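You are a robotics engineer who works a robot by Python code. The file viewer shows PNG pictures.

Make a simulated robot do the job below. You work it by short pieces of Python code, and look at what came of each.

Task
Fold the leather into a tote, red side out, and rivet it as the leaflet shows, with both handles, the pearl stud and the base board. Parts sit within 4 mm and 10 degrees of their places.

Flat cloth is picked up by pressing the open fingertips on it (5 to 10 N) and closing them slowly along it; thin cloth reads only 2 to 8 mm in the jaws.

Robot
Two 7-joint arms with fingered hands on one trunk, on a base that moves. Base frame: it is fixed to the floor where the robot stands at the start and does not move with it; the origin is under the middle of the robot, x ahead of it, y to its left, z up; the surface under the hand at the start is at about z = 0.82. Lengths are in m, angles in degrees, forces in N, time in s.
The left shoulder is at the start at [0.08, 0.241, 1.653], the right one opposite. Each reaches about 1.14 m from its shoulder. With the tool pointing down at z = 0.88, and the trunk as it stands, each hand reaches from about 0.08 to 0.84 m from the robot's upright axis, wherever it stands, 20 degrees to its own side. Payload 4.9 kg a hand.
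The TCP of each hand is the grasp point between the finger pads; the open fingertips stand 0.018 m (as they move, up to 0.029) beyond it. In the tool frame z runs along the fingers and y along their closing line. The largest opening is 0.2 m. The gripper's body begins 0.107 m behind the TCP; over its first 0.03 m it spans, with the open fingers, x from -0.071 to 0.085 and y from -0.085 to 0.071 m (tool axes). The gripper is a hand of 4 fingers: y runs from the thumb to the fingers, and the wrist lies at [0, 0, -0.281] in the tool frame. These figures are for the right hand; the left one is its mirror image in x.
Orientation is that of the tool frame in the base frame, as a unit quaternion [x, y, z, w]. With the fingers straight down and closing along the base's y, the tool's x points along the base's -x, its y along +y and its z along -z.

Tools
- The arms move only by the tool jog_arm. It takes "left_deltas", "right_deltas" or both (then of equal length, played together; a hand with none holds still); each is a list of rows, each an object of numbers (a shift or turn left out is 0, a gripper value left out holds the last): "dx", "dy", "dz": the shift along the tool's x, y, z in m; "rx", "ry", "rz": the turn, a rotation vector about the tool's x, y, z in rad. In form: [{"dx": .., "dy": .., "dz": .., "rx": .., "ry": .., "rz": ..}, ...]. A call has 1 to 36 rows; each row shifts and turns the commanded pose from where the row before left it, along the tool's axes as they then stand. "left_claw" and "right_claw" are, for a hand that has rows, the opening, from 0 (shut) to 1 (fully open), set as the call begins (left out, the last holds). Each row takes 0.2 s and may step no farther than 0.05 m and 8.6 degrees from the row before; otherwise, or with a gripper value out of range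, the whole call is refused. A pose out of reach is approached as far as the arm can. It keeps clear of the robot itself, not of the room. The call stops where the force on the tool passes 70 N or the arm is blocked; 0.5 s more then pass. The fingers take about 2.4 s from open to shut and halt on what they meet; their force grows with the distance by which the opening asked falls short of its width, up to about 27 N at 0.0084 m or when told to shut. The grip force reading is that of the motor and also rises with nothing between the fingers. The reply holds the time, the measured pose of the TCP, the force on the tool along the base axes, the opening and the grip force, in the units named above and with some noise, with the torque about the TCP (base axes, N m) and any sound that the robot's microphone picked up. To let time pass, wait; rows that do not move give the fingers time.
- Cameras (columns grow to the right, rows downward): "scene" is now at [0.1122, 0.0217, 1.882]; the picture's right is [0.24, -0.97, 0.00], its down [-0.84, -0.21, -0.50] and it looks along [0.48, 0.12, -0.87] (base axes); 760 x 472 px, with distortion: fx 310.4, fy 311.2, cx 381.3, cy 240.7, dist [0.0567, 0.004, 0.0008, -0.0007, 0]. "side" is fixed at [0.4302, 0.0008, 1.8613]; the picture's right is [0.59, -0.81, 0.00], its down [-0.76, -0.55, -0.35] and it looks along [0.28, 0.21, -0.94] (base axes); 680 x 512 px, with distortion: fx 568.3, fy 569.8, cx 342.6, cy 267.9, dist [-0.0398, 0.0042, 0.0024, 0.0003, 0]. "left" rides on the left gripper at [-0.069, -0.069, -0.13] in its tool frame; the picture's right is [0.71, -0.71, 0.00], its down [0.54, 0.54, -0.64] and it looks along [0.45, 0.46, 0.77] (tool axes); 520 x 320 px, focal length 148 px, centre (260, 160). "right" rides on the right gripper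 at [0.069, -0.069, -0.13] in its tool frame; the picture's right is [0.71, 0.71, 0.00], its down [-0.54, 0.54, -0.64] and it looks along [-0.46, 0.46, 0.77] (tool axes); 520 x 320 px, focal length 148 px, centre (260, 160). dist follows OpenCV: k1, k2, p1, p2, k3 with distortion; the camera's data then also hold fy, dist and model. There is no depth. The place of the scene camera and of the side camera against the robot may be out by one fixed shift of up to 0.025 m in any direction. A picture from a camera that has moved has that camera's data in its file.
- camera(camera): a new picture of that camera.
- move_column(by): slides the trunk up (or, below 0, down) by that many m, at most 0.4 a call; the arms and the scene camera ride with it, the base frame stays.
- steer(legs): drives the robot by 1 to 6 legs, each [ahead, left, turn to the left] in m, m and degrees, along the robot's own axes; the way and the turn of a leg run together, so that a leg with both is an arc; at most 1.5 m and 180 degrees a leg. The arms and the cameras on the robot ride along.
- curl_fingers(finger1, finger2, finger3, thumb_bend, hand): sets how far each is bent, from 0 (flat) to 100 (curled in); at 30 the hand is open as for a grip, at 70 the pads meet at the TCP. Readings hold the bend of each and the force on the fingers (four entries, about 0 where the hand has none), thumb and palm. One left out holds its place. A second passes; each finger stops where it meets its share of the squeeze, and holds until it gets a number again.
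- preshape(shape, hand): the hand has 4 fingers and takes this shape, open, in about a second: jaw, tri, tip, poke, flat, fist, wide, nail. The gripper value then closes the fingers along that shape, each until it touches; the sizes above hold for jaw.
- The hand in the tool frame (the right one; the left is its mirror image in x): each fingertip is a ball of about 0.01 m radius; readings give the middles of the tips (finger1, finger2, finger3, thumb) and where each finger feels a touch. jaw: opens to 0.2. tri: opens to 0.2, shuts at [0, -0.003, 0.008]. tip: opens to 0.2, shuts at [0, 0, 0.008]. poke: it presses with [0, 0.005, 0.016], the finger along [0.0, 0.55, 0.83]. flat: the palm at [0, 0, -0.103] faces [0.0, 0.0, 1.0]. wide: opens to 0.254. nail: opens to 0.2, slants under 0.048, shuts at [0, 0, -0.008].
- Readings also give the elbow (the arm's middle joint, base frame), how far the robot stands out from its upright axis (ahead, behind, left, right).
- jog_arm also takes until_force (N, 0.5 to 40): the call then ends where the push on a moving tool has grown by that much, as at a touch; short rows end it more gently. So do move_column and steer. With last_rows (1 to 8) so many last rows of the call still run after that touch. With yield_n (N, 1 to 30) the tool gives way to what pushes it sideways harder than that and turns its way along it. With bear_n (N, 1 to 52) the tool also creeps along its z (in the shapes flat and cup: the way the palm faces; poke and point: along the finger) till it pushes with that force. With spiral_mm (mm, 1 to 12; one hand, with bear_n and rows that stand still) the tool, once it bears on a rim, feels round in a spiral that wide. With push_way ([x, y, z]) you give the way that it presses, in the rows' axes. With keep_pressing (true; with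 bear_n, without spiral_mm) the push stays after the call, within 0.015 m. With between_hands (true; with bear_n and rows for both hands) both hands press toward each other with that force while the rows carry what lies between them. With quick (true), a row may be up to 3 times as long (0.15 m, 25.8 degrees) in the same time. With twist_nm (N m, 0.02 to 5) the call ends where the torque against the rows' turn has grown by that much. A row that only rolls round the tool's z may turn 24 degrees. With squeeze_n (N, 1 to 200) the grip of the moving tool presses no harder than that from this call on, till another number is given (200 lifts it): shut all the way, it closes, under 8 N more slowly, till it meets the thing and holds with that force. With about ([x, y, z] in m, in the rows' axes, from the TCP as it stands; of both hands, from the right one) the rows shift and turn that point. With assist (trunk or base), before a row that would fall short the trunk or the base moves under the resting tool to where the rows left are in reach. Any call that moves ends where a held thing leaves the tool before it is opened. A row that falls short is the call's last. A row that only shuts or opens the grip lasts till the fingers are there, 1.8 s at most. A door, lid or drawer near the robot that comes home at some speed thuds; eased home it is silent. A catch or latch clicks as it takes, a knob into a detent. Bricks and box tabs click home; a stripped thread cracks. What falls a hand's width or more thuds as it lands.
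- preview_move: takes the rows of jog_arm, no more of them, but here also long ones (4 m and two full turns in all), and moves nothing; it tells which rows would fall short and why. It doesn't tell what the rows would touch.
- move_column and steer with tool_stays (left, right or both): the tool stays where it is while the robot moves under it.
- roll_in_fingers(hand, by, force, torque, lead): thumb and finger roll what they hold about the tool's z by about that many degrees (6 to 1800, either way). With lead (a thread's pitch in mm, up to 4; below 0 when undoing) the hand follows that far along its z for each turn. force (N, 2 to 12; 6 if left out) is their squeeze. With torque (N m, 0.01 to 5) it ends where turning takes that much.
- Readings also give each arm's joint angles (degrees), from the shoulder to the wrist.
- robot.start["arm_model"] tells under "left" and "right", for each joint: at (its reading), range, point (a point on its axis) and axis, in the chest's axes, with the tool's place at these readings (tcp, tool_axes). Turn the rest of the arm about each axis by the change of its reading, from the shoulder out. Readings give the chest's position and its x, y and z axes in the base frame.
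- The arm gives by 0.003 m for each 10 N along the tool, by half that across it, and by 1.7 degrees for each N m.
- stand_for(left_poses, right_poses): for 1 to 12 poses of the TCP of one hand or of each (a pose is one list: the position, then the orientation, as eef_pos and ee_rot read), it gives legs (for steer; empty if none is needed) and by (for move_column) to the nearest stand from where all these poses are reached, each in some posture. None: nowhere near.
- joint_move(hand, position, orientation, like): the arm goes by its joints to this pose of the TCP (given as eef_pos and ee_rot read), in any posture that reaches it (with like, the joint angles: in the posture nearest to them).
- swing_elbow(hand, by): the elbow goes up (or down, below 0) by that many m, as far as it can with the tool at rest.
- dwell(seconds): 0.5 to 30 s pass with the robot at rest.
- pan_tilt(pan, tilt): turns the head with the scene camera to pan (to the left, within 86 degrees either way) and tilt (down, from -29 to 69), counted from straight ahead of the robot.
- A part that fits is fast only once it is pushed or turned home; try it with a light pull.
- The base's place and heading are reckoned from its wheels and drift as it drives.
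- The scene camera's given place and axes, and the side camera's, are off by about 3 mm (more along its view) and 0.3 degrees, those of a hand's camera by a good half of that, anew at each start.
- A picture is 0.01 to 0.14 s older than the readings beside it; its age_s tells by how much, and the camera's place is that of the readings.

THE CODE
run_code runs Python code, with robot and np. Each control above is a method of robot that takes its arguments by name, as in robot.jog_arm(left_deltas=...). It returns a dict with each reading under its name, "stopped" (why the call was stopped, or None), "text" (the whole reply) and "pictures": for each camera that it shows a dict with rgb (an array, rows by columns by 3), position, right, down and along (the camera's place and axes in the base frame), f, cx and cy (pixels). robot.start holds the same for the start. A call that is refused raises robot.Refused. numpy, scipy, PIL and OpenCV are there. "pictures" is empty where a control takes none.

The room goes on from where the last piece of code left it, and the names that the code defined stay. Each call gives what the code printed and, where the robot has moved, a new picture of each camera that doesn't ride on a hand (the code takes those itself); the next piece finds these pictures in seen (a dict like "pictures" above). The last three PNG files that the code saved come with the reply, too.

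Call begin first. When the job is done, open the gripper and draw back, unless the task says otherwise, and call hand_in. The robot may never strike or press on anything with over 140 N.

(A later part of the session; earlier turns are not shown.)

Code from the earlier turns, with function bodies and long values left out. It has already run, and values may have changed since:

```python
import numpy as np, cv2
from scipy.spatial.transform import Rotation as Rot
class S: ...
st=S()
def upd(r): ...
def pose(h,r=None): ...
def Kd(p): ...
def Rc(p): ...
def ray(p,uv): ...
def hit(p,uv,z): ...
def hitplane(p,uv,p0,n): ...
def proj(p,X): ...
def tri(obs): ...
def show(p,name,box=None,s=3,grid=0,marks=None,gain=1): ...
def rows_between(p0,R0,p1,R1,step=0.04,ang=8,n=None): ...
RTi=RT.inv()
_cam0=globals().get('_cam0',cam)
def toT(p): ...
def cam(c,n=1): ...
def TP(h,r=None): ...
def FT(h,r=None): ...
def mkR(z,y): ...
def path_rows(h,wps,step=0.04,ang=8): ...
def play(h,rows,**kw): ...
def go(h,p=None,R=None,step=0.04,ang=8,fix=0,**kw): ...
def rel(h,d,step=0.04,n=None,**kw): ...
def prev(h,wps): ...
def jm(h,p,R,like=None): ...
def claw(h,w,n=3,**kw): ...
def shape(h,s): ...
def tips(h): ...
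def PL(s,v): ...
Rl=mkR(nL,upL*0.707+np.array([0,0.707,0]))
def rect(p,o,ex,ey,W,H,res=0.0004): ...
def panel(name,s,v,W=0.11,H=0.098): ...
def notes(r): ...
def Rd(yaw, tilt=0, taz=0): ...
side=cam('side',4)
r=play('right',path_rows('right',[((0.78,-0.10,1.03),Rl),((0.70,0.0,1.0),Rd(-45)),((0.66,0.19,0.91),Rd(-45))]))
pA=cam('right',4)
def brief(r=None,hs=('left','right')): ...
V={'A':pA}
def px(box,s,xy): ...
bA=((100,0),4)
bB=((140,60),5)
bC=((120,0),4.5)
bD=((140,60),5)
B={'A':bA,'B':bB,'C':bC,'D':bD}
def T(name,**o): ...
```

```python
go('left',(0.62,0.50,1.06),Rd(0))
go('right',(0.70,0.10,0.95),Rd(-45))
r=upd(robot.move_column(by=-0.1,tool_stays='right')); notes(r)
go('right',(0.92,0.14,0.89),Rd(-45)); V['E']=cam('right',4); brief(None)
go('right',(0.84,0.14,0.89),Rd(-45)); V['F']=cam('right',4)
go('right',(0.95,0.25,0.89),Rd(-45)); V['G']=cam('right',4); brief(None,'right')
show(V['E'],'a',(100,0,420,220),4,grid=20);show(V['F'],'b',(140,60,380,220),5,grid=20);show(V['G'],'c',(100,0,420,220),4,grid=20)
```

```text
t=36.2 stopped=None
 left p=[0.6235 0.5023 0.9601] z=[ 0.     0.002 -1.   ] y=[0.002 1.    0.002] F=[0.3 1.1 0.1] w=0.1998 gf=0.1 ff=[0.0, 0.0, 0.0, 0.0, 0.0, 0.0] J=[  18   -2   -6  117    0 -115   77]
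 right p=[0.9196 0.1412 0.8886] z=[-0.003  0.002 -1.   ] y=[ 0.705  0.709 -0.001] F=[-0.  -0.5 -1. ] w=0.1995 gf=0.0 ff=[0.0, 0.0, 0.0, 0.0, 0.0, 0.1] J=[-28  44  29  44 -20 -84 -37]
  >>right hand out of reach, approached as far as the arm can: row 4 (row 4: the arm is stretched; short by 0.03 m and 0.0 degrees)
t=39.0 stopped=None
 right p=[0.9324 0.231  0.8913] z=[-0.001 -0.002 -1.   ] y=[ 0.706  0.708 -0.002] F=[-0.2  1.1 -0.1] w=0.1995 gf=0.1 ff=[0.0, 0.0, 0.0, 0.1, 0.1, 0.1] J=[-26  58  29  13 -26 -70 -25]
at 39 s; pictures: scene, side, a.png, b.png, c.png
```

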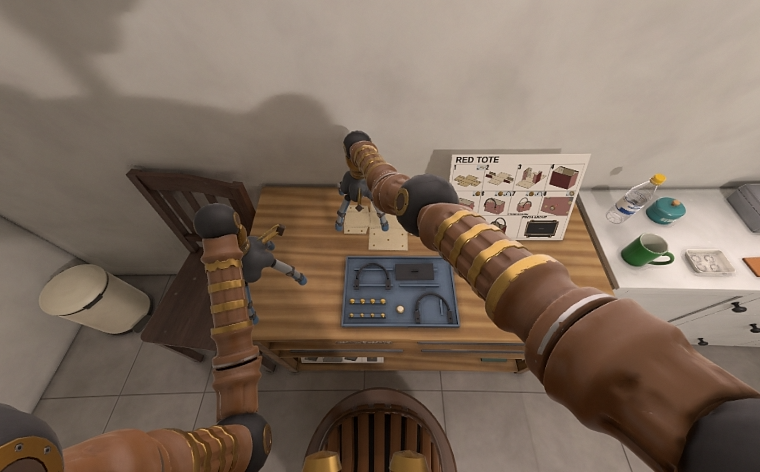

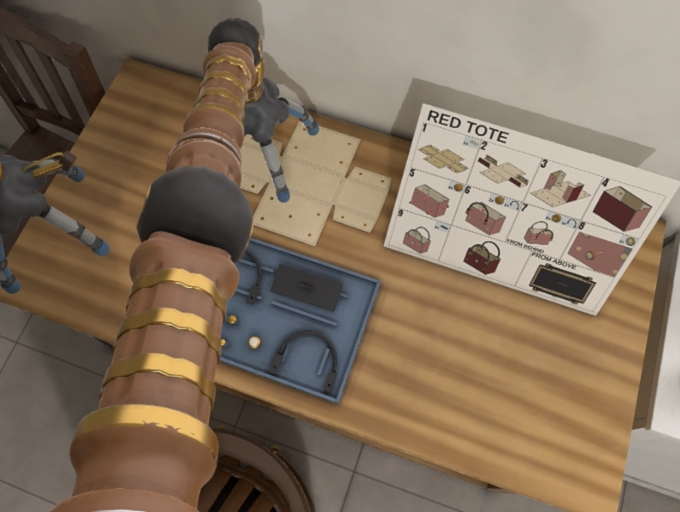

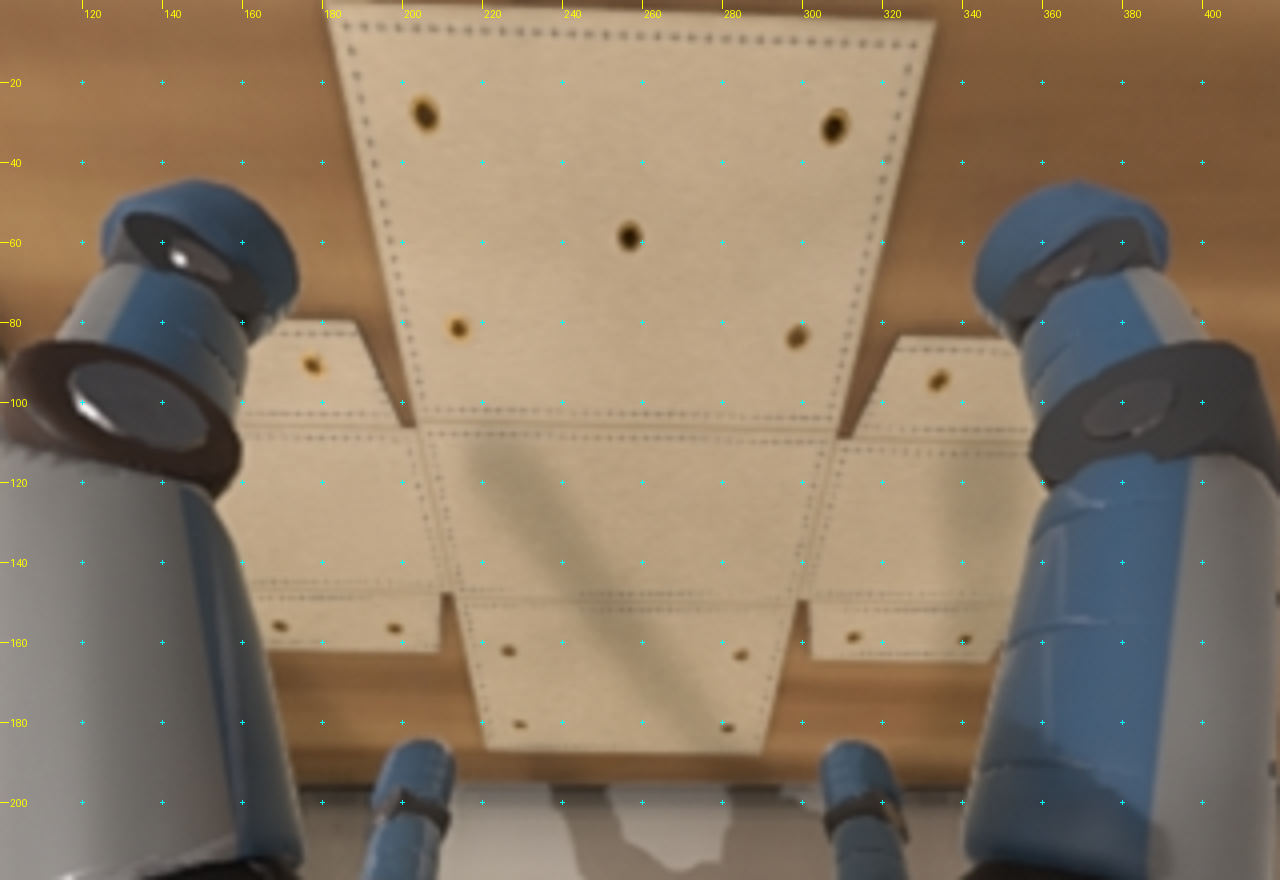

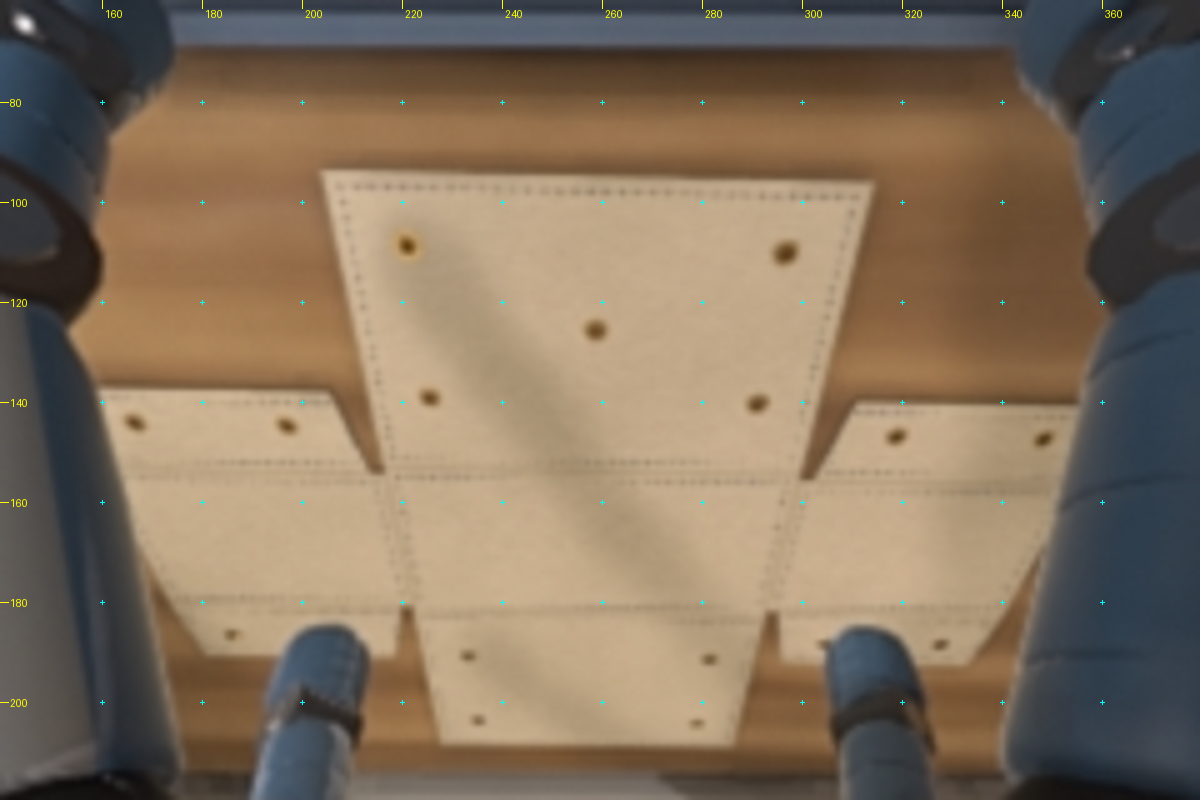

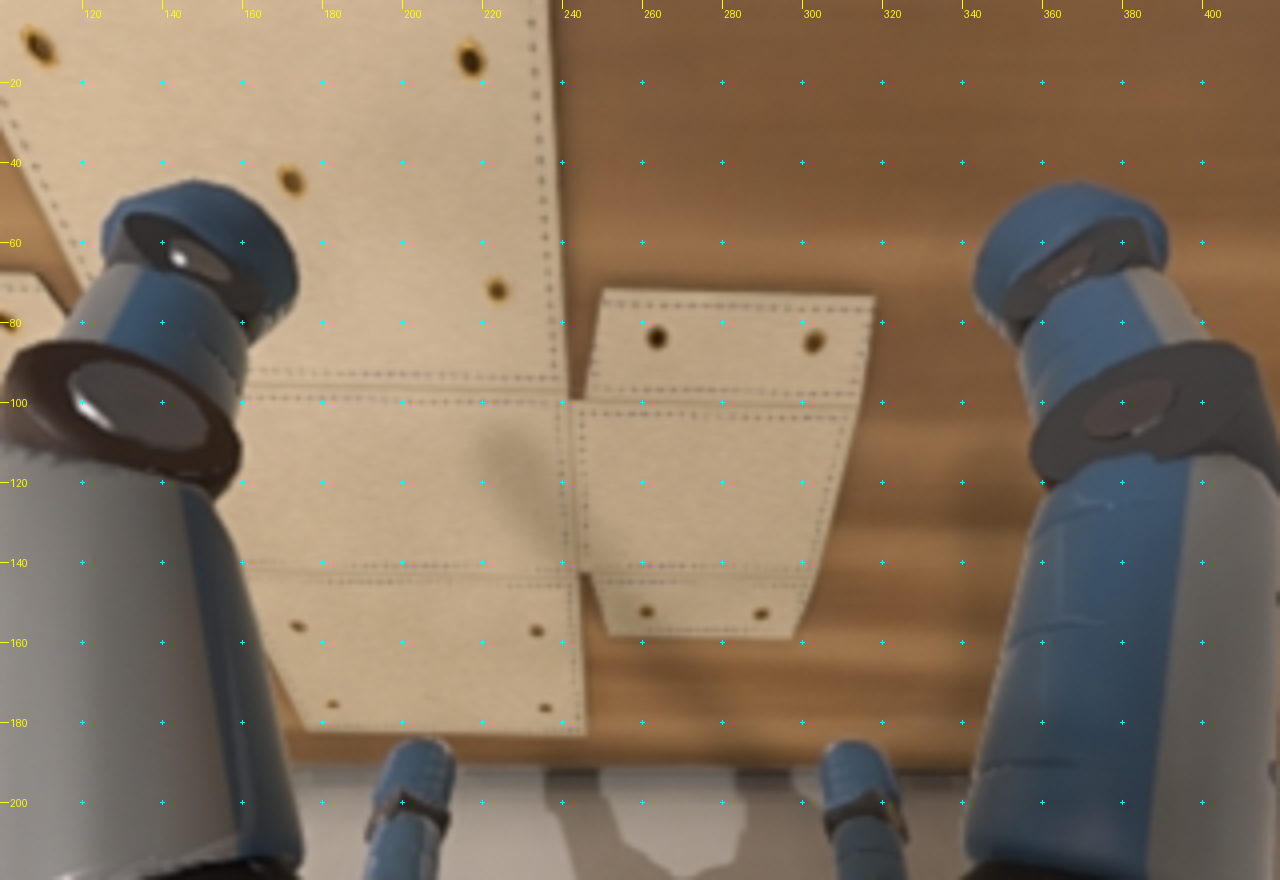

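```python
B.update(E=((100,0),4),F=((140,60),5),G=((100,0),4))
H={}
H['F_UR']=T('F_UR',E=(425,114),F=(407,245),G=(39,47));H['F_UL']=T('F_UL',E=(835,127),F=(786,253),G=(471,60))
H['F_C']=T('F_C',E=(629,237),F=(596,330),G=(292,181))
H['F_LR']=T('F_LR',E=(458,328),F=(430,398));H['F_LL']=T('F_LL',E=(797,338),F=(758,404),G=(497,291))
H['B_LR']=T('B_LR',E=(508,651),F=(468,656),G=(297,626));H['B_LL']=T('B_LL',E=(741,655),F=(710,659),G=(537,631))
H['B_UR']=T('B_UR',E=(519,724),F=(478,720),G=(333,705));H['B_UL']=T('B_UL',E=(728,728),F=(697,723),G=(545,708))
H['LF_L']=T('LF_L',E=(938,381),F=(896,437),G=(657,338));H['LF_U']=T('LF_U',F=(1044,439),G=(814,342))
H['LB_L']=T('LB_L',E=(854,637),G=(647,612));H['LB_U']=T('LB_U',E=(965,639),F=(940,645),G=(762,614))
H['RF_L']=T('RF_L',E=(313,366),F=(287,426));H['RB_L']=T('RB_L',E=(394,628),F=(345,638)) ;H['RB_U']=T('RB_U',E=(280,626),F=(232,635))
H['RF_U']=hit(V['F'],[px(*B['F'],(135,423))],0.828)[0]
CV=[('right',V[k]) for k in 'EFG']
for pos,yaw in [((0.88,0.16,0.90),0),((0.88,0.18,0.90),45),((0.87,0.12,0.89),-90),((0.88,0.10,0.90),-135),((0.88,0.09,0.93),-90),((0.88,0.08,0.90),-45)]:
    r=go('right',pos,Rd(yaw)); 
    if r['stopped']: brief(r); break
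    CV.append(('right',cam('right',4)))
brief()
```

```text
F_UR [0.8158 0.0886 0.8245] [0.14 0.16 0.2 ]
F_UL [0.8179 0.1899 0.8248] [0.16 0.22 0.27]
F_C [0.8407 0.1386 0.8242] [0.15 0.08 0.27]
F_LR [0.8633 0.0875 0.8248] [0.05 0.05]
F_LL [0.8657 0.1887 0.8247] [0.15 0.07 0.19]
B_LR [0.9899 0.0842 0.824 ] [0.14 0.05 0.18]
B_LL [0.9924 0.1858 0.8238] [0.1  0.07 0.16]
B_UR [1.0388 0.0827 0.8225] [0.16 0.08 0.08]
B_UL [1.0396 0.1843 0.8239] [0.17 0.14 0.12]
LF_L [0.878  0.2349 0.8247] [0.11 0.28 0.28]
LF_U [0.879  0.2825 0.8247] [0.15 0.19]
LB_L [0.9817 0.2327 0.8245] [0.12 0.15]
LB_U [0.9831 0.2803 0.8241] [0.23 0.34 0.31]
RF_L [0.8741 0.0404 0.8238] [0.05 0.05]
RB_L [0.9786 0.0363 0.823 ] [0.75 0.64]
RB_U [ 0.9777 -0.0108  0.8225] [0.16 0.15]
t=51.1 stopped=None
 left p=[0.6222 0.5012 0.9606] z=[ 0.     0.002 -1.   ] y=[0.002 1.    0.002] F=[ 0.3 -0.3 -0.1] w=0.1998 gf=0.1 ff=[0.0, 0.0, 0.0, 0.1, 0.0, 0.0] J=[  18   -2   -6  117    0 -115   77]
 right p=[0.8782 0.08   0.8976] z=[-0.001  0.005 -1.   ] y=[0.708 0.707 0.003] F=[ 0.4 -0.2  0.6] w=0.1995 gf=0.0 ff=[0.1, 0.0, 0.0, 0.0, 0.0, 0.0] J=[-32  34  34  64 -18 -92 -44]
at 51 s; pictures: scene, side
```

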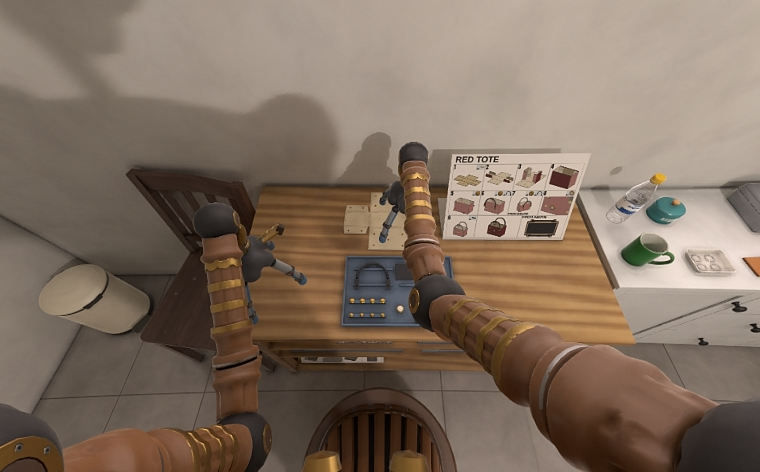

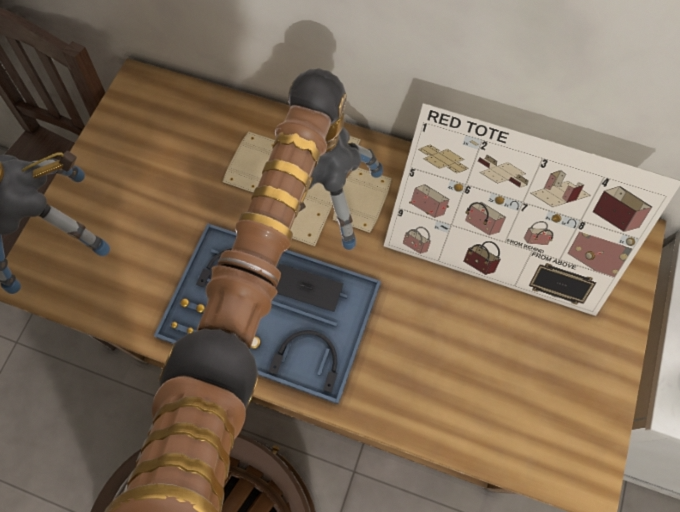

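```python
go('right',(0.72,-0.08,0.98),Rd(-45))
for pos,yaw in [((0.84,0.24,0.90),0),((0.92,0.20,0.89),45),((0.86,0.16,0.89),45),((0.88,0.17,0.90),90),((0.88,0.15,0.90),135),((0.88,0.17,0.93),60),((0.87,0.2,0.90),-40)]:
    r=go('left',pos,Rd(yaw)); 
    if r['stopped']: brief(r); break
    CV.append(('left',cam('left',4)))
brief()
rs=[robot.camera(camera='left') for i in range(8)]
print(rs[0].keys())
print(np.array([r['pictures']['left']['position'] for r in rs]))
print(np.array([r['pictures']['left']['along'] for r in rs]))
rs=[robot.dwell(seconds=0.5) for i in range(6)]
print(np.array([r['left_eef_pos']+r['left_ee_rot']+r['left_ft_force'] for r in rs]))
```

```text
>>left hand out of reach, approached as far as the arm can: row 2 (row 2: joint 7 at its end (1 is at the shoulder); short by 0.004 m and 7.0 degrees)
t=67.3 stopped=None
 left p=[0.8711 0.1992 0.9001] z=[ 0.006 -0.006 -1.   ] y=[ 0.641  0.768 -0.   ] F=[-0.5 -0.2 -0.1] w=0.1998 gf=0.0 ff=[0.1, 0.1, 0.0, 0.0, 0.0, 0.0] J=[-47  74 120  62 -88 -56  30]
 right p=[ 0.7202 -0.0798  0.9815] z=[-0.002 -0.003 -1.   ] y=[ 0.706  0.708 -0.004] F=[-0.1  0.1  1. ] w=0.2000 gf=0.2 ff=[0.0, 0.0, 0.0, 0.1, 0.0, 0.0] J=[ -34   12   40  107   -9 -115  -54]
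dict_keys(['stopped', 'text', 'taken', 'pictures'])
[[0.8115 0.3525 1.0291]
 [0.8115 0.3525 1.0291]
 [0.8115 0.3525 1.0291]
 [0.8115 0.3525 1.0291]
 [0.8115 0.3525 1.0291]
 [0.8115 0.3525 1.0291]
 [0.8115 0.3525 1.0291]
 [0.8115 0.3525 1.0291]]
[[-0.2348  0.5948 -0.7688]
 [-0.2348  0.5948 -0.7688]
 [-0.2348  0.5948 -0.7688]
 [-0.2348  0.5948 -0.7688]
 [-0.2348  0.5948 -0.7688]
 [-0.2348  0.5948 -0.7688]
 [-0.2348  0.5948 -0.7688]
 [-0.2348  0.5948 -0.7688]]
[[ 0.7763  0.4425  0.9002  0.2     0.98   -0.001   0.002   0.4    -0.6     0.    ]
 [ 0.7763  0.4426  0.9002  0.2     0.98   -0.001   0.002   0.3    -0.1    -0.6   ]
 [ 0.7763  0.4426  0.9002  0.2     0.98   -0.001   0.002  -0.4     0.3    -0.9   ]
 [ 0.7763  0.4426  0.9002  0.2     0.98   -0.001   0.002  -1.6     0.      0.5   ]
 [ 0.7763  0.4426  0.9002  0.2     0.98   -0.001   0.002   0.     -0.4     0.4   ]
 [ 0.7763  0.4426  0.9002  0.2     0.98   -0.001   0.002   0.2    -0.2    -0.7   ]]
at 70 s; pictures: scene, side
```

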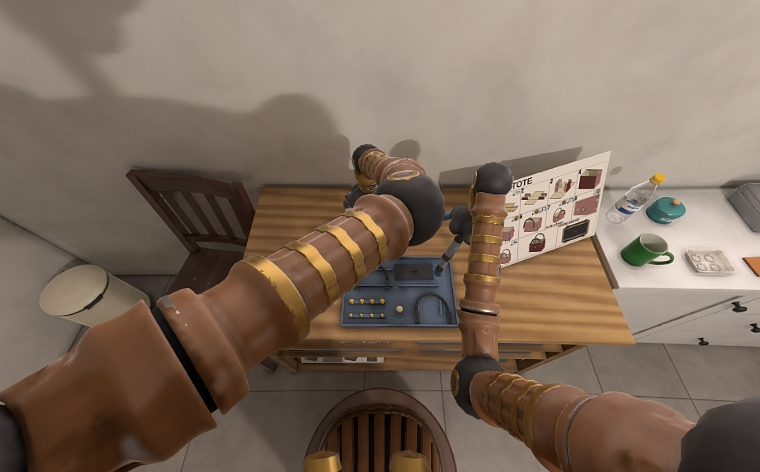

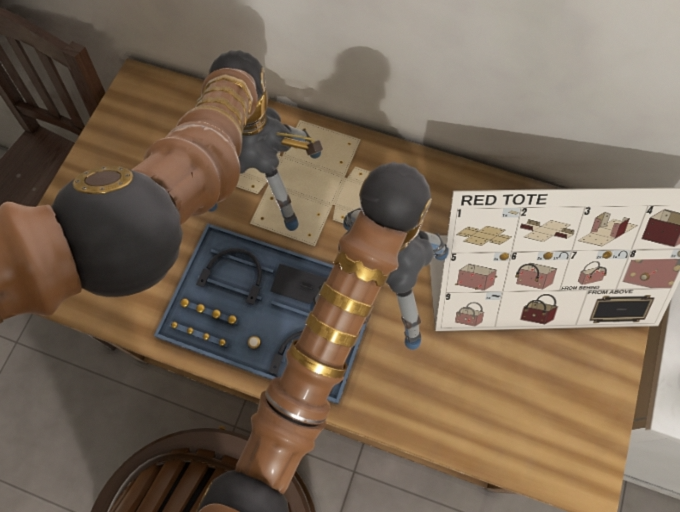

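```python
side0=side
rel('right',(-0.10,0.03,0.0))
go('left',(0.80,0.3,0.97),Rd(0)); go('left',(0.64,0.48,0.97),Rd(0))
brief()
side=cam('side',4); scene=cam('scene',4)
show(side,'a',(380,100,680,380),4,grid=20); show(scene,'b',(420,120,660,320),5,grid=20)
```

```text
t=76.6 stopped=None
 left p=[0.6408 0.4822 0.97  ] z=[ 0.  0. -1.] y=[0. 1. 0.] F=[-1.   0.3  0.7] w=0.1998 gf=0.0 ff=[0.0, 0.1, 0.1, 0.0, 0.0, 0.0] J=[-44  80 126 116 -63 -63   8]
 right p=[ 0.6189 -0.0452  0.9822] z=[-0.002 -0.003 -1.   ] y=[ 0.706  0.708 -0.004] F=[ 0.4  0.7 -0.4] w=0.2000 gf=0.0 ff=[0.0, 0.1, 0.0, 0.0, 0.0, 0.0] J=[ -93   20  103  121  -22 -114  -65]
at 77 s; pictures: scene, side, a.png, b.png
```

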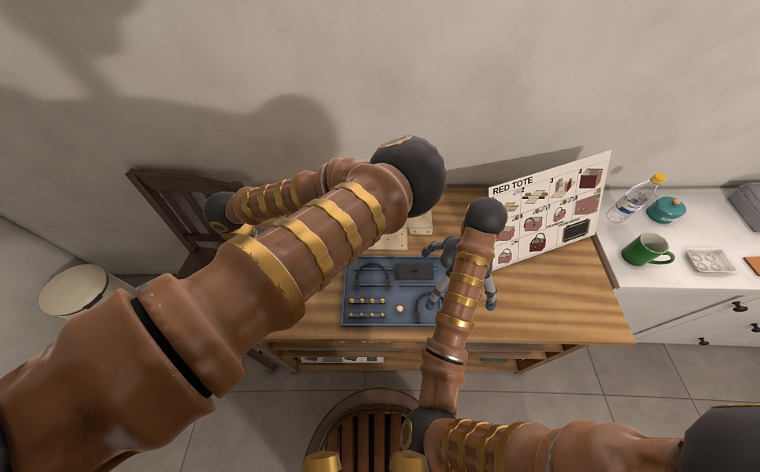

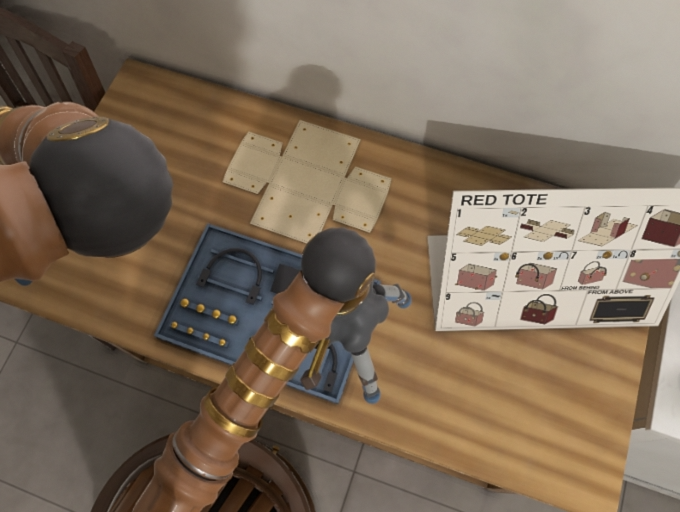

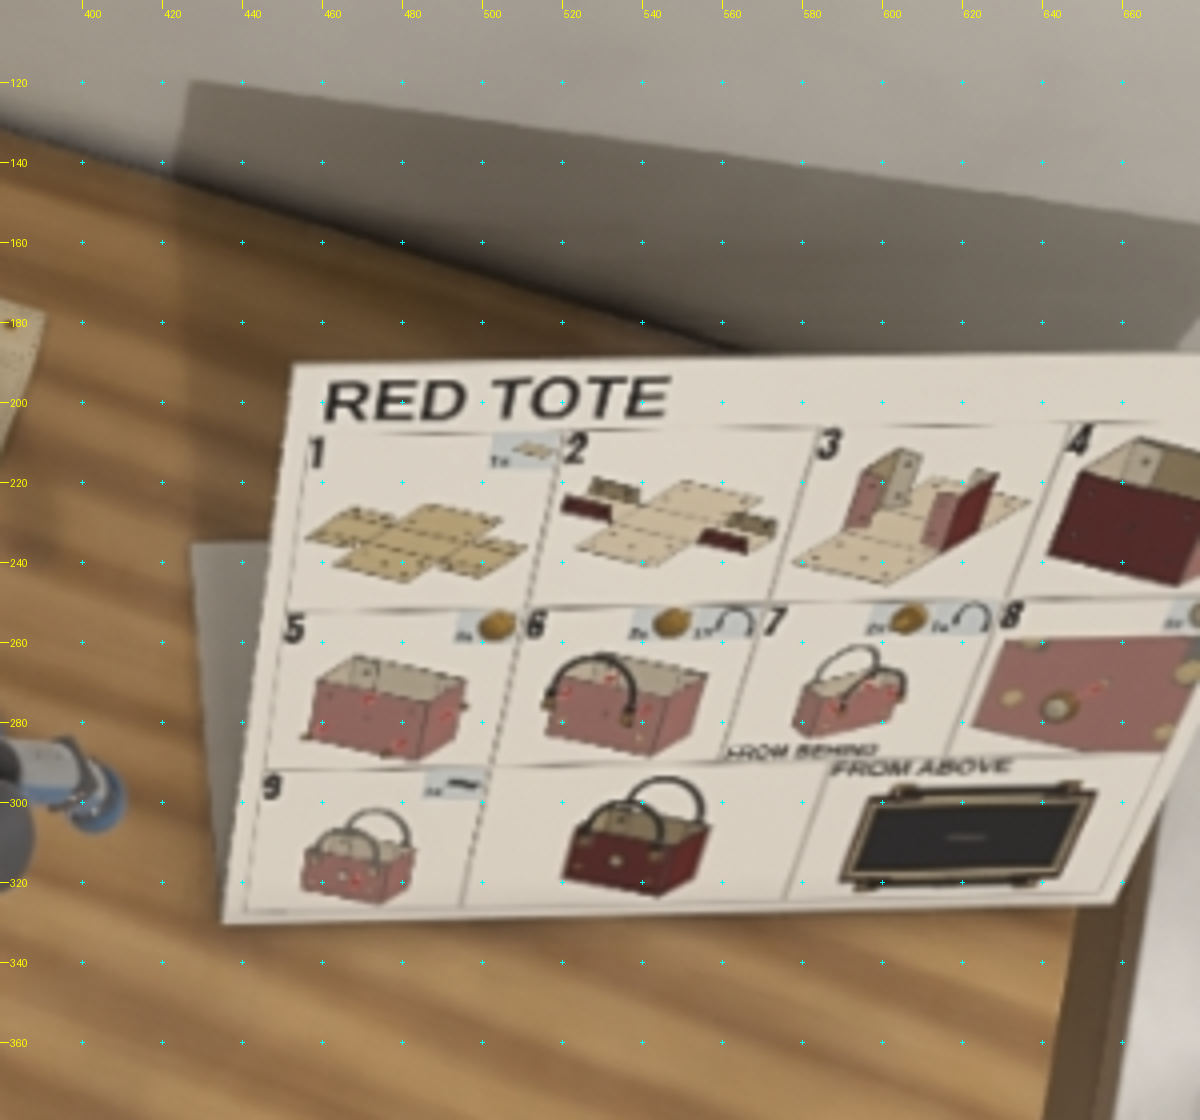

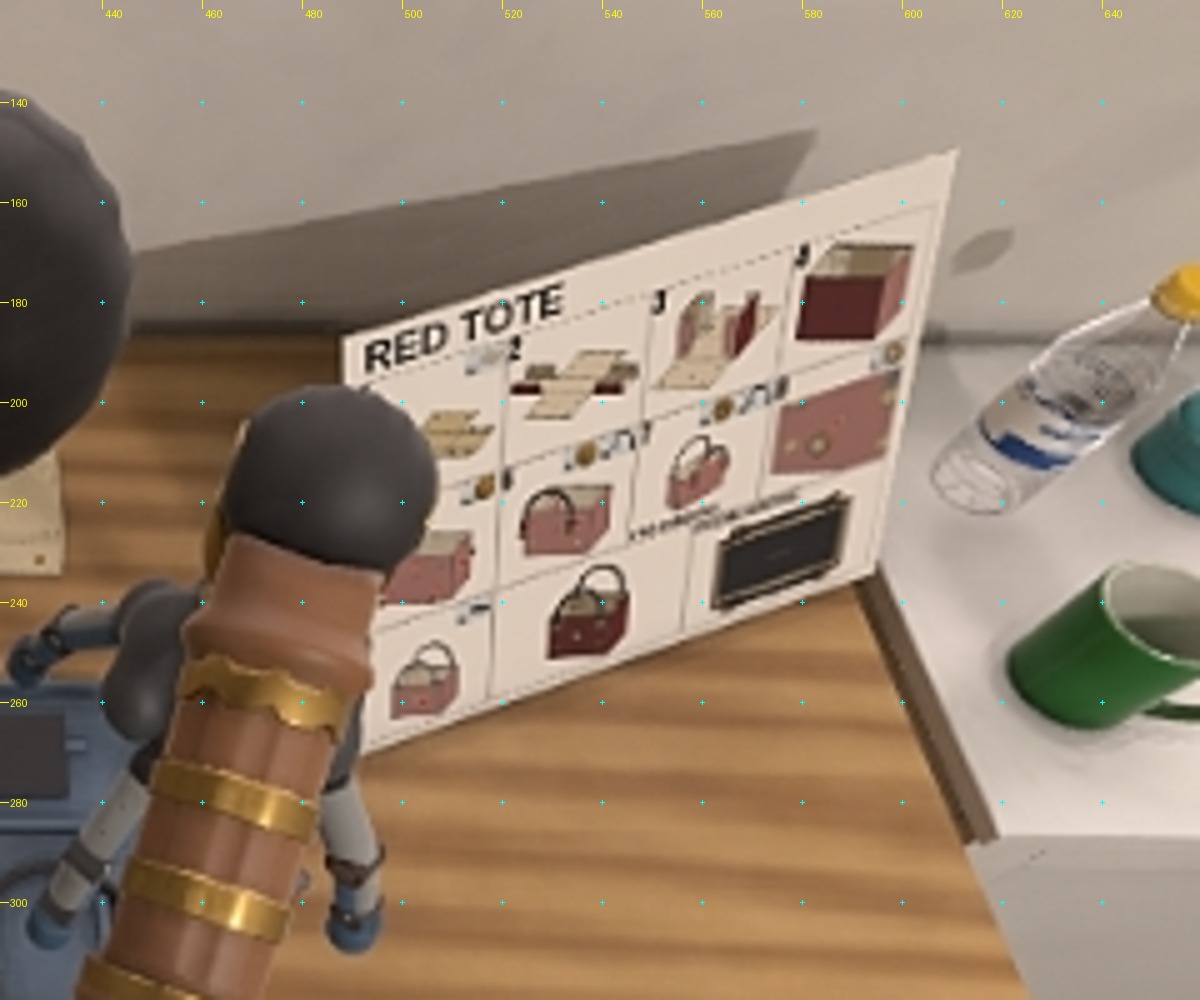

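```python
from scipy.optimize import least_squares
def darkblob(p,uv,rad=5,rf=2.5):
    g=p['rgb'].astype(float)[...,2]
    u0,v0=int(round(uv[0])),int(round(uv[1]))
    R=rad+5
    if u0<R or v0<R or u0>=g.shape[1]-R or v0>=g.shape[0]-R: return None
    w=g[v0-R:v0+R+1,u0-R:u0+R+1]
    rgb=p['rgb'][v0-R:v0+R+1,u0-R:u0+R+1].astype(float)
    yy,xx=np.mgrid[-R:R+1,-R:R+1]
    gs=cv2.GaussianBlur(w,(0,0),1.0); m=np.hypot(xx,yy)<=rad
    i=np.argmin(np.where(m,gs,1e9)); cy,cx=yy.flat[i],xx.flat[i]
    d=np.hypot(xx-cx,yy-cy); ring=(d>4.6)&(d<6.2)
    bg=np.median(w[ring]); 
    if bg<70 or np.percentile(w[ring],10)<0.72*bg or gs.flat[i]>0.85*bg: return None
    if np.median(rgb[ring][:,0])<np.median(rgb[ring][:,2])*1.1: return None
    k=np.clip(bg*0.92-w,0,None)*(d<=4.8)
    return np.array([u0+(k*xx).sum()/k.sum(),v0+(k*yy).sum()/k.sum()])
names=list(H)
obs=[]
for i,(h,p) in enumerate(CV):
    n=0
    for j,k in enumerate(names):
        uv=proj(p,H[k])[0]
        if (H[k]-p['position'])@p['along']<0.05: continue
        b=darkblob(p,uv,4)
        if b is not None: obs.append((i,j,b)); n+=1
    print(h,n,end='; ')
def corr(p,x):
    p=dict(p); M=Rc(p)
    p['position']=p['position']+M@x[:3]
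    M2=M@Rot.from_rotvec(x[3:6]).as_matrix()
    p['right'],p['down'],p['along']=M2.T
    return p
def res(x,obs):
    cr={'right':x[:6],'left':x[6:12]};X=x[12:].reshape(-1,3)
    ps=[corr(p,cr[h]) for h,p in CV]
    return np.concatenate([proj(ps[i],X[j])[0]-b for i,j,b in obs]+[x[:3]/0.003*0.3,x[3:6]/0.005*0.3,x[6:9]/0.003*0.3,x[9:12]/0.005*0.3])
x0=np.r_[np.zeros(12),np.array([H[k] for k in names]).ravel()]
s=least_squares(res,x0,args=(obs,),loss='soft_l1',f_scale=0.3,x_scale=0.001)
e=np.linalg.norm(s.fun[:-12].reshape(-1,2),axis=1)
print('\n',len(obs),np.median(e),np.percentile(e,90),e.max())
print(s.x[:6],s.x[6:12])
for i in range(len(CV)): print(i,CV[i][0],np.mean([s.fun[2*k:2*k+2] for k,o in enumerate(obs) if o[0]==i],0).round(2),end=';')
print()
HC={k:s.x[12:].reshape(-1,3)[j] for j,k in enumerate(names)}
for k in names: print(k,HC[k])
CAL={'right':s.x[:6].copy(),'left':s.x[6:12].copy()}
```

```text
right 14; right 11; right 13; right 12; right 12; right 11; right 10; right 12; right 9; left 6; left 11; left 7; left 9; left 11; left 12; left 10; 
 170 0.3309915839299288 0.9347490356968626 1.7711146344874416
[ 0.0008  0.0026 -0.0016  0.0003  0.0042 -0.0043] [-0.0011  0.0025 -0.0051 -0.0014  0.0055 -0.0009]
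0 right [-0.23  0.22];1 right [-0.36  0.01];2 right [0.03 0.15];3 right [-0.49 -0.77];4 right [0.79 0.29];5 right [ 0.13 -0.4 ];6 right [-0.02 -0.05];7 right [ 0.49 -0.1 ];8 right [0.06 0.09];9 left [-0.49  0.11];10 left [0.22 0.01];11 left [-0.17 -0.21];12 left [-0.07  0.24];13 left [-0.36 -0.05];14 left [ 0.6  -0.14];15 left [0.14 0.09];
F_UR [0.8176 0.0892 0.8268]
F_UL [0.8191 0.1906 0.8268]
F_C [0.8421 0.1395 0.8268]
F_LR [0.8652 0.0885 0.8265]
F_LL [0.8668 0.1898 0.8268]
B_LR [0.9929 0.086  0.8259]
B_LL [0.9944 0.1879 0.8262]
B_UR [1.0417 0.0848 0.8254]
B_UL [1.0428 0.187  0.8257]
LF_L [0.8791 0.2363 0.8269]
LF_U [0.8799 0.284  0.8267]
LB_L [0.9834 0.2347 0.8266]
LB_U [0.9844 0.2825 0.8265]
RF_L [0.8758 0.0417 0.8268]
RB_L [0.9811 0.0387 0.8251]
RB_U [ 0.98   -0.0077  0.827 ]
RF_U [ 0.8752 -0.0067  0.826 ]
at 77 s; pictures: none, as the robot has not moved
```

```python
def corr(p,x):
    p=dict(p); M=Rc(p)
    p['position']=p['position']+M@x[:3]
    M2=M@Rot.from_rotvec(x[3:6]).as_matrix()
    p['right'],p['down'],p['along']=M2.T
    if len(x)>6:
        p['cx']=p['cx']+x[6]*1000;p['cy']=p['cy']+x[7]*1000;p['f']=p['f']+x[8]*1000
    return p
for pri in ([0.3,0.3,0.05],[5,5,5]):
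    def res(x,obs):
        cr={'right':np.r_[x[:6],x[12:15]],'left':np.r_[x[6:12],x[12:15]]};X=x[15:].reshape(-1,3)
        ps=[corr(p,cr[h]) for h,p in CV]
        return np.concatenate([proj(ps[i],X[j])[0]-b for i,j,b in obs]+[x[:3]/0.002*0.4,x[3:6]/0.003*0.4,x[6:9]/0.002*0.4,x[9:12]/0.003*0.4,(x[12:15]*1000-[-0.5,-0.5,0])/pri*0.4])
    x0=np.r_[np.zeros(15),np.array([H[k] for k in names]).ravel()]
    s=least_squares(res,x0,args=(obs,),loss='soft_l1',f_scale=0.3,x_scale=0.001)
    e=np.linalg.norm(s.fun[:-15].reshape(-1,2),axis=1)
    print(len(obs),np.median(e),np.percentile(e,90),e.max())
    print(s.x[:6],s.x[6:12],s.x[12:15]*1000, s.x[15:].reshape(-1,3).mean(0))
    print([tuple(np.mean([s.fun[2*k:2*k+2] for k,o in enumerate(obs) if o[0]==i],0).round(2).tolist()) for i in range(len(CV))])
print('old foot',hit(side0,[(383.5,245.5),(596,315)],0.822))
print('new foot',hit(side,[(435,329.7),(658,324.7)],0.822), 'stand rear',hit(side,[(427,235)],0.822))
print('old top',hit(side0,[(422.5,103.5),(679,180)],1.085),'new top',hit(side,[(452.5,190)],1.085))
```

```text
170 0.34337063622030484 0.8503949144511369 1.6370193905760557
[ 0.0003  0.0008  0.0005  0.0019  0.0032 -0.004 ] [-0.0012  0.0007 -0.0031  0.0001  0.0028 -0.0009] [-0.5168 -0.419  -0.0052] [0.9248 0.1381 0.8241]
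[(-0.22, 0.22), (-0.4, 0.01), (0.03, 0.17), (-0.51, -0.78), (0.77, 0.29), (0.13, -0.4), (-0.05, -0.05), (0.49, -0.14), (0.04, 0.07), (-0.47, 0.07), (0.22, 0.0), (-0.16, -0.2), (-0.09, 0.26), (-0.37, -0.03), (0.6, -0.15), (0.12, 0.08)]
170 0.34617970691323074 0.9049068371612885 1.7463107082186926
[ 0.0004  0.0012  0.0012  0.003   0.0025 -0.0039] [-0.0011  0.001  -0.0025  0.0008  0.0023 -0.0007] [-0.5248 -0.6166 -0.8404] [0.9248 0.1381 0.8248]
[(-0.22, 0.2), (-0.38, 0.0), (0.03, 0.18), (-0.5, -0.78), (0.78, 0.28), (0.14, -0.42), (-0.05, -0.05), (0.47, -0.11), (0.04, 0.06), (-0.48, 0.07), (0.21, -0.01), (-0.17, -0.19), (-0.09, 0.25), (-0.36, -0.05), (0.59, -0.12), (0.13, 0.09)]
old foot [[ 0.8492 -0.0551  0.822 ]
 [ 0.8491 -0.4818  0.822 ]]
new foot [[ 0.7191 -0.1991  0.822 ]
 [ 0.8701 -0.5986  0.822 ]] stand rear [[ 0.8998 -0.13    0.822 ]]
old top [[ 1.0004 -0.0549  1.085 ]
 [ 1.0011 -0.4765  1.085 ]] new top [[ 0.8621 -0.1441  1.085 ]]
at 77 s; pictures: none, as the robot has not moved
```

```python
import datetime; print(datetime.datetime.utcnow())
pri=[0.3,0.3,0.05]
s=least_squares(res,x0,args=(obs,),loss='soft_l1',f_scale=0.3,x_scale=0.001)
CAL={'right':np.r_[s.x[:6],s.x[12:15]],'left':np.r_[s.x[6:12],s.x[12:15]]}
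HC={k:s.x[15:].reshape(-1,3)[j] for j,k in enumerate(names)}
for k in names: print(k,HC[k])
# fixed cameras
def calfix(p,shift):
    ob=[]
    for k in names:
        b=darkblob(p,proj(p,HC[k]+shift)[0],4)
        if b is not None: ob.append((HC[k],b))
    return ob
ob=calfix(side,np.array([0.005,0.007,0])); print(len(ob))
ob+=[(np.array(a),np.array(b)) for a,b in [((0.5575,0.2548,0.8425),(173.2,323.7)),((0.5575,0.1583,0.8425),(221.3,341.2)),((0.6025,0.2550,0.8425),(184,301.8)),((0.6025,0.158,0.8425),(231.3,318.3))]]
f=lambda x: np.concatenate([proj(corr(side,x),X)[0]-b for X,b in ob]+[x[:3]/0.015*0.3,x[3:]/0.007*0.3])
s2=least_squares(f,np.zeros(6),loss='soft_l1',f_scale=0.3,x_scale=0.001); print(s2.x,np.abs(s2.fun).round(1))
CAL['side']=s2.x
def cam(c,n=1):
    p=toT(_cam0(c,n))
    return corr(p,CAL[c]) if c in CAL else p
r=upd(robot.swing_elbow(hand='left',by=-0.5)); notes(r)
r=upd(robot.move_column(by=0.06)); notes(r)
r=upd(robot.swing_elbow(hand='right',by=-0.3)); notes(r)
shape('right','nail'); claw('right',0.03,n=12); shape('left','nail'); claw('left',0.03,n=12)
brief(); print(st.r['right_fingertips'],st.r['right_bend'])
p=cam('right',3); show(p,'a',s=2.5)
```

```text
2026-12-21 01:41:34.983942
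F_UR [0.8176 0.0892 0.8245]
F_UL [0.8191 0.1905 0.8245]
F_C [0.8421 0.1394 0.8245]
F_LR [0.8652 0.0885 0.8242]
F_LL [0.8668 0.1898 0.8245]
B_LR [0.9928 0.0861 0.8237]
B_LL [0.9944 0.1879 0.8239]
B_UR [1.0422 0.0847 0.8226]
B_UL [1.0426 0.1871 0.8236]
LF_L [0.8791 0.2362 0.8245]
LF_U [0.88   0.2841 0.8243]
LB_L [0.9835 0.2347 0.8242]
LB_U [0.9845 0.2824 0.824 ]
RF_L [0.8758 0.0418 0.8246]
RB_L [0.9808 0.0391 0.8231]
RB_U [ 0.9798 -0.0072  0.8249]
RF_U [ 0.8751 -0.0065  0.8239]
16
[-0.002   0.0067  0.0072  0.0024  0.0032 -0.0079] [0.2 0.6 0.  0.4 0.3 0.4 0.2 0.3 0.1 0.3 0.  0.1 0.5 0.1 0.  0.2 0.2 0.3 0.3 0.5 0.2 0.1 0.2 0.1 0.7 0.5 0.1 0.4 0.9 0.2 0.4 0.2 0.1 0.5 0.  0.7 0.3 0.2 0.1
 1.  0.  0.1 0.1 0.1 0.1 0.3]
Traceback (most recent call last):
  File "code18", line 23, in <module>
    r=upd(robot.swing_elbow(hand='left',by=-0.5)); notes(r)
          ~~~~~~~~~~~~~~~~~^^^^^^^^^^^^^^^^^^^^^
Refused: -0.5 is not a number from -0.4 to 0.4
at 77 s; pictures: none, as the robot has not moved
```

```python
r=upd(robot.swing_elbow(hand='left',by=-0.4)); notes(r)
r=upd(robot.move_column(by=0.06)); notes(r)
r=upd(robot.swing_elbow(hand='right',by=-0.3)); notes(r)
shape('right','nail'); claw('right',0.03,n=12); shape('left','nail'); claw('left',0.03,n=12)
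brief(); print(st.r['right_fingertips'],st.r['right_bend'],st.r['left_elbow'],st.r['right_elbow'])
p=cam('right',3); show(p,'a',s=2.5)
```

```text
>>left hand out of reach, approached as far as the arm can: row 1
  >>right hand out of reach, approached as far as the arm can: row 1
t=96.2 stopped=None
 left p=[0.6419 0.4805 1.0302] z=[ 0.     0.002 -1.   ] y=[0.002 1.    0.002] F=[-0.9 -0.1 -0.8] w=0.0298 gf=0.0 ff=[0.0, 0.0, 0.0, 0.0, 0.0, 0.2] J=[ -73   13   92  116  -15 -114   65]
 right p=[ 0.6202 -0.0465  1.0429] z=[-0.002 -0.003 -1.   ] y=[ 0.706  0.708 -0.004] F=[0.6 0.1 0.9] w=0.0297 gf=0.1 ff=[0.0, 0.1, 0.0, 0.1, 0.0, 0.1] J=[ -95   18  103  121  -19 -115  -62]
[[0.1458, 0.0004, -0.0129], [-0.0001, 0.0245, -0.0078], [-0.145, 0.0002, -0.0124], [0.0007, -0.0252, -0.0083]] [0.0, 70.0, 0.0, 59.0] [0.1735, 0.3884, 1.1773] [0.2139, 0.12, 1.1837]
at 96 s; pictures: scene, side, a.png
```

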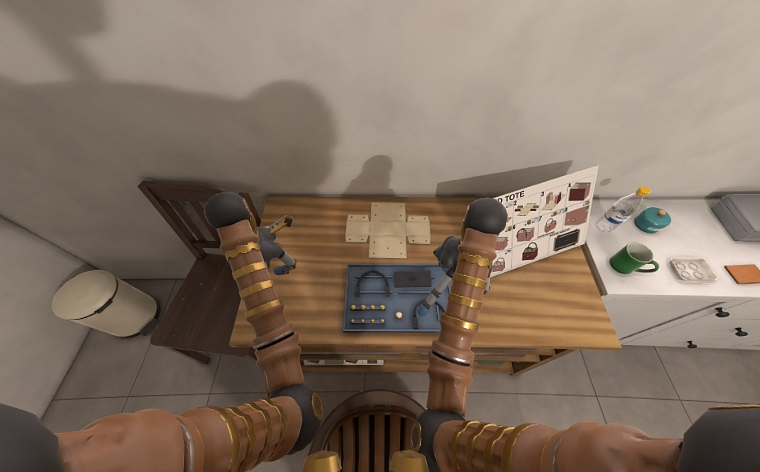

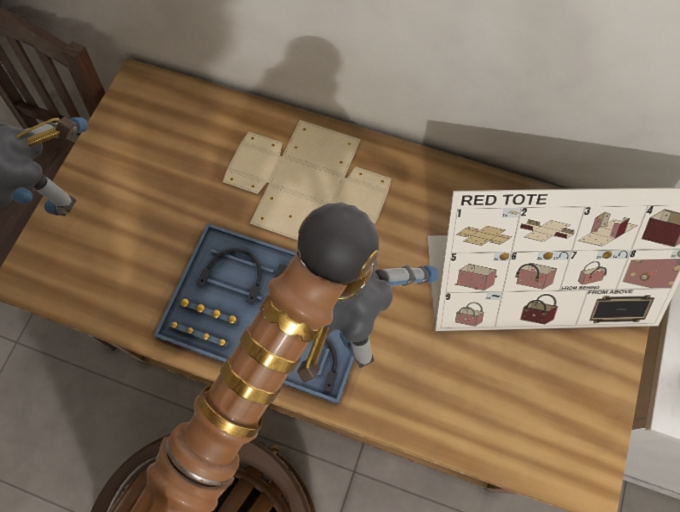

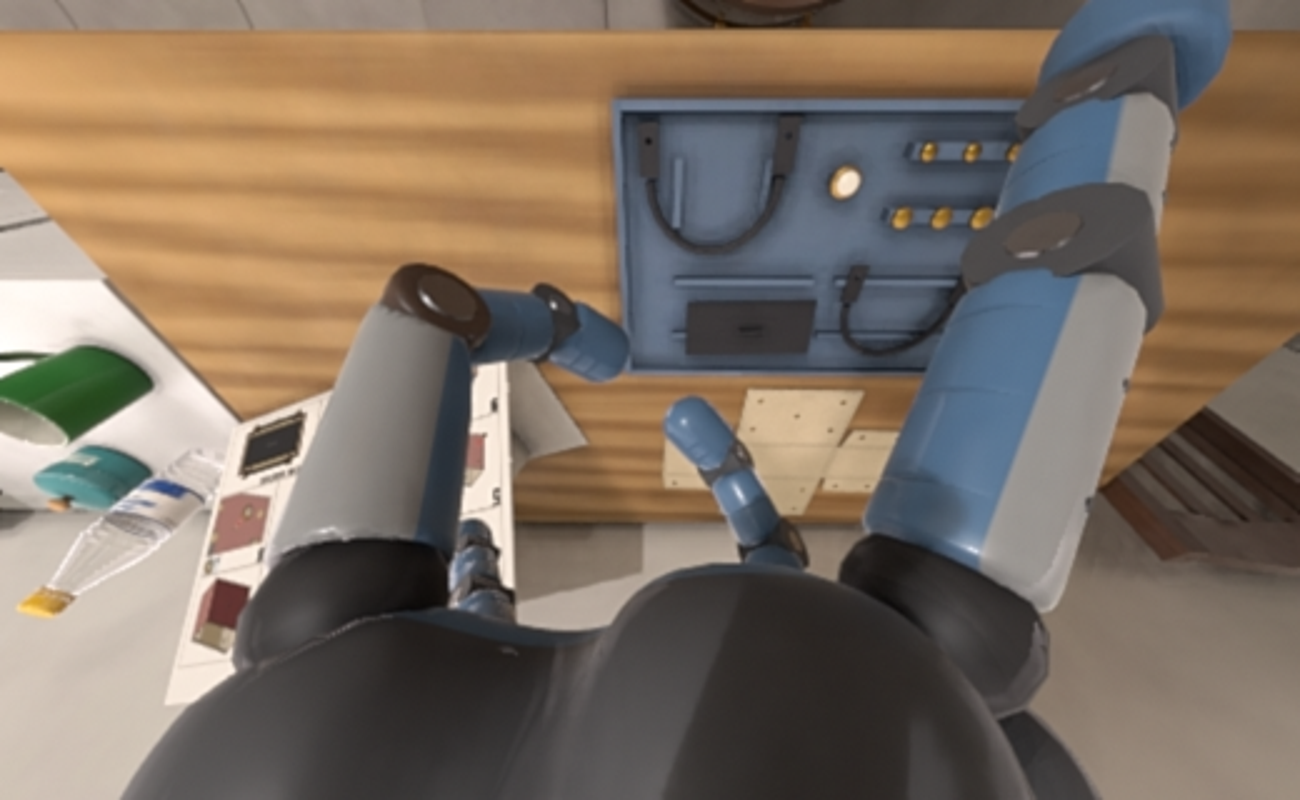

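```python
AM=robot.start['arm_model']
def fk(h,q):
    m=AM[h]; R=Rot.identity(); t=np.zeros(3); pts=[]
    for a0,pt,ax,a in zip(m['at'],m['point'],m['axis'],q):
        pt=np.array(pt);ax=np.array(ax)/np.linalg.norm(ax)
        pts.append(R.apply(pt)+t)
        Rj=Rot.from_rotvec(ax*np.radians(a-a0)); t=t+R.apply(pt-Rj.apply(pt)); R=R*Rj
    return R.apply(m['tcp'])+t, R*Rot.from_matrix(np.array(m['tool_axes']).T), np.array(pts)
def chest():
    return RTi.apply(st.r['chest position']), RTi*Rot.from_matrix(np.array(st.r['chest axes']).T)
def fkT(h,q,dz=0):
    c,C=chest(); c=c+[0,0,dz]; p,R,pts=fk(h,q); return C.apply(p)+c,C*R,C.apply(pts)+c
NAT={'left':np.array([10,15,-15,90,0,-80,0.]),'right':np.array([-10,15,15,90,0,-80,0.])}
def ik(h,p,R,q0=None,dz=0,w=0.0003):
    rg=np.array(AM[h]['range']); best=[]
    seeds=[q0] if q0 is not None else [NAT[h]+[0,0,0,0,0,0,a] for a in(-120,0,120)]
    for sd in seeds:
        sd=np.clip(np.array(sd,float),rg[:,0]+3,rg[:,1]-3)
        def f(q):
            a,A,_=fkT(h,q,dz); return np.r_[(a-p)*10,(A.inv()*R).as_rotvec()*2,(q-(NAT[h] if q0 is None else sd))*np.array([1,1,1,0,.5,0,0])*w]
        s=least_squares(f,sd,bounds=(rg[:,0]+2,rg[:,1]-2),max_nfev=60)
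        best.append((s.cost,s.x,np.linalg.norm(s.fun[:3])/10,np.degrees(np.linalg.norm(s.fun[3:6])/2)))
    b=min(best,key=lambda a:a[0]); return b[1],b[2],b[3]
for h in('left','right'):
    print(fkT(h,st.r[h+'_joint angles'])[0],TP(h)[0])
pl,Rl_=np.array([0.72,0.40,1.0]),Rd(30)
q,e1,e2=ik('left',pl,Rl_); print(q.round(),e1,e2)
jm('left',pl,Rl_,like=q)
shape('right','jaw')
pr=np.array([0.64,0.0,1.02]); q,e1,e2=ik('right',pr,Rd(-45)); print(q.round(),e1,e2)
jm('right',pr,Rd(-45),like=q); brief()
```

```text
[0.6395 0.4791 1.0321] [0.6419 0.4805 1.0302]
[ 0.6179 -0.0489  1.0432] [ 0.6202 -0.0465  1.0429]
[  11.    9.  -14.  101.    2. -110.  123.] 7.25693236321464e-07 0.00029393136058708655
[ -17.   -1.    8.  115.    0. -113.  -35.] 0.0026797887993520674 1.488342484573477
t=107.7 stopped=None
 left p=[0.7194 0.3994 1.    ] z=[ 0.002  0.    -1.   ] y=[-0.5    0.866 -0.001] F=[-0.2 -0.1  0.2] w=0.0298 gf=0.1 ff=[0.1, 0.1, 0.0, 0.0, 0.0, 0.1] J=[   9    8  -12  102    2 -110  123]
 right p=[0.6391 0.0001 1.0195] z=[ 0.003  0.001 -1.   ] y=[0.711 0.704 0.002] F=[ 0.7 -0.5  0.4] w=0.1998 gf=0.0 ff=[0.0, 0.0, 0.0, 0.1, 0.0, 0.0] J=[ -41    0   31  115    0 -115  -35]
at 108 s; pictures: scene, side
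```

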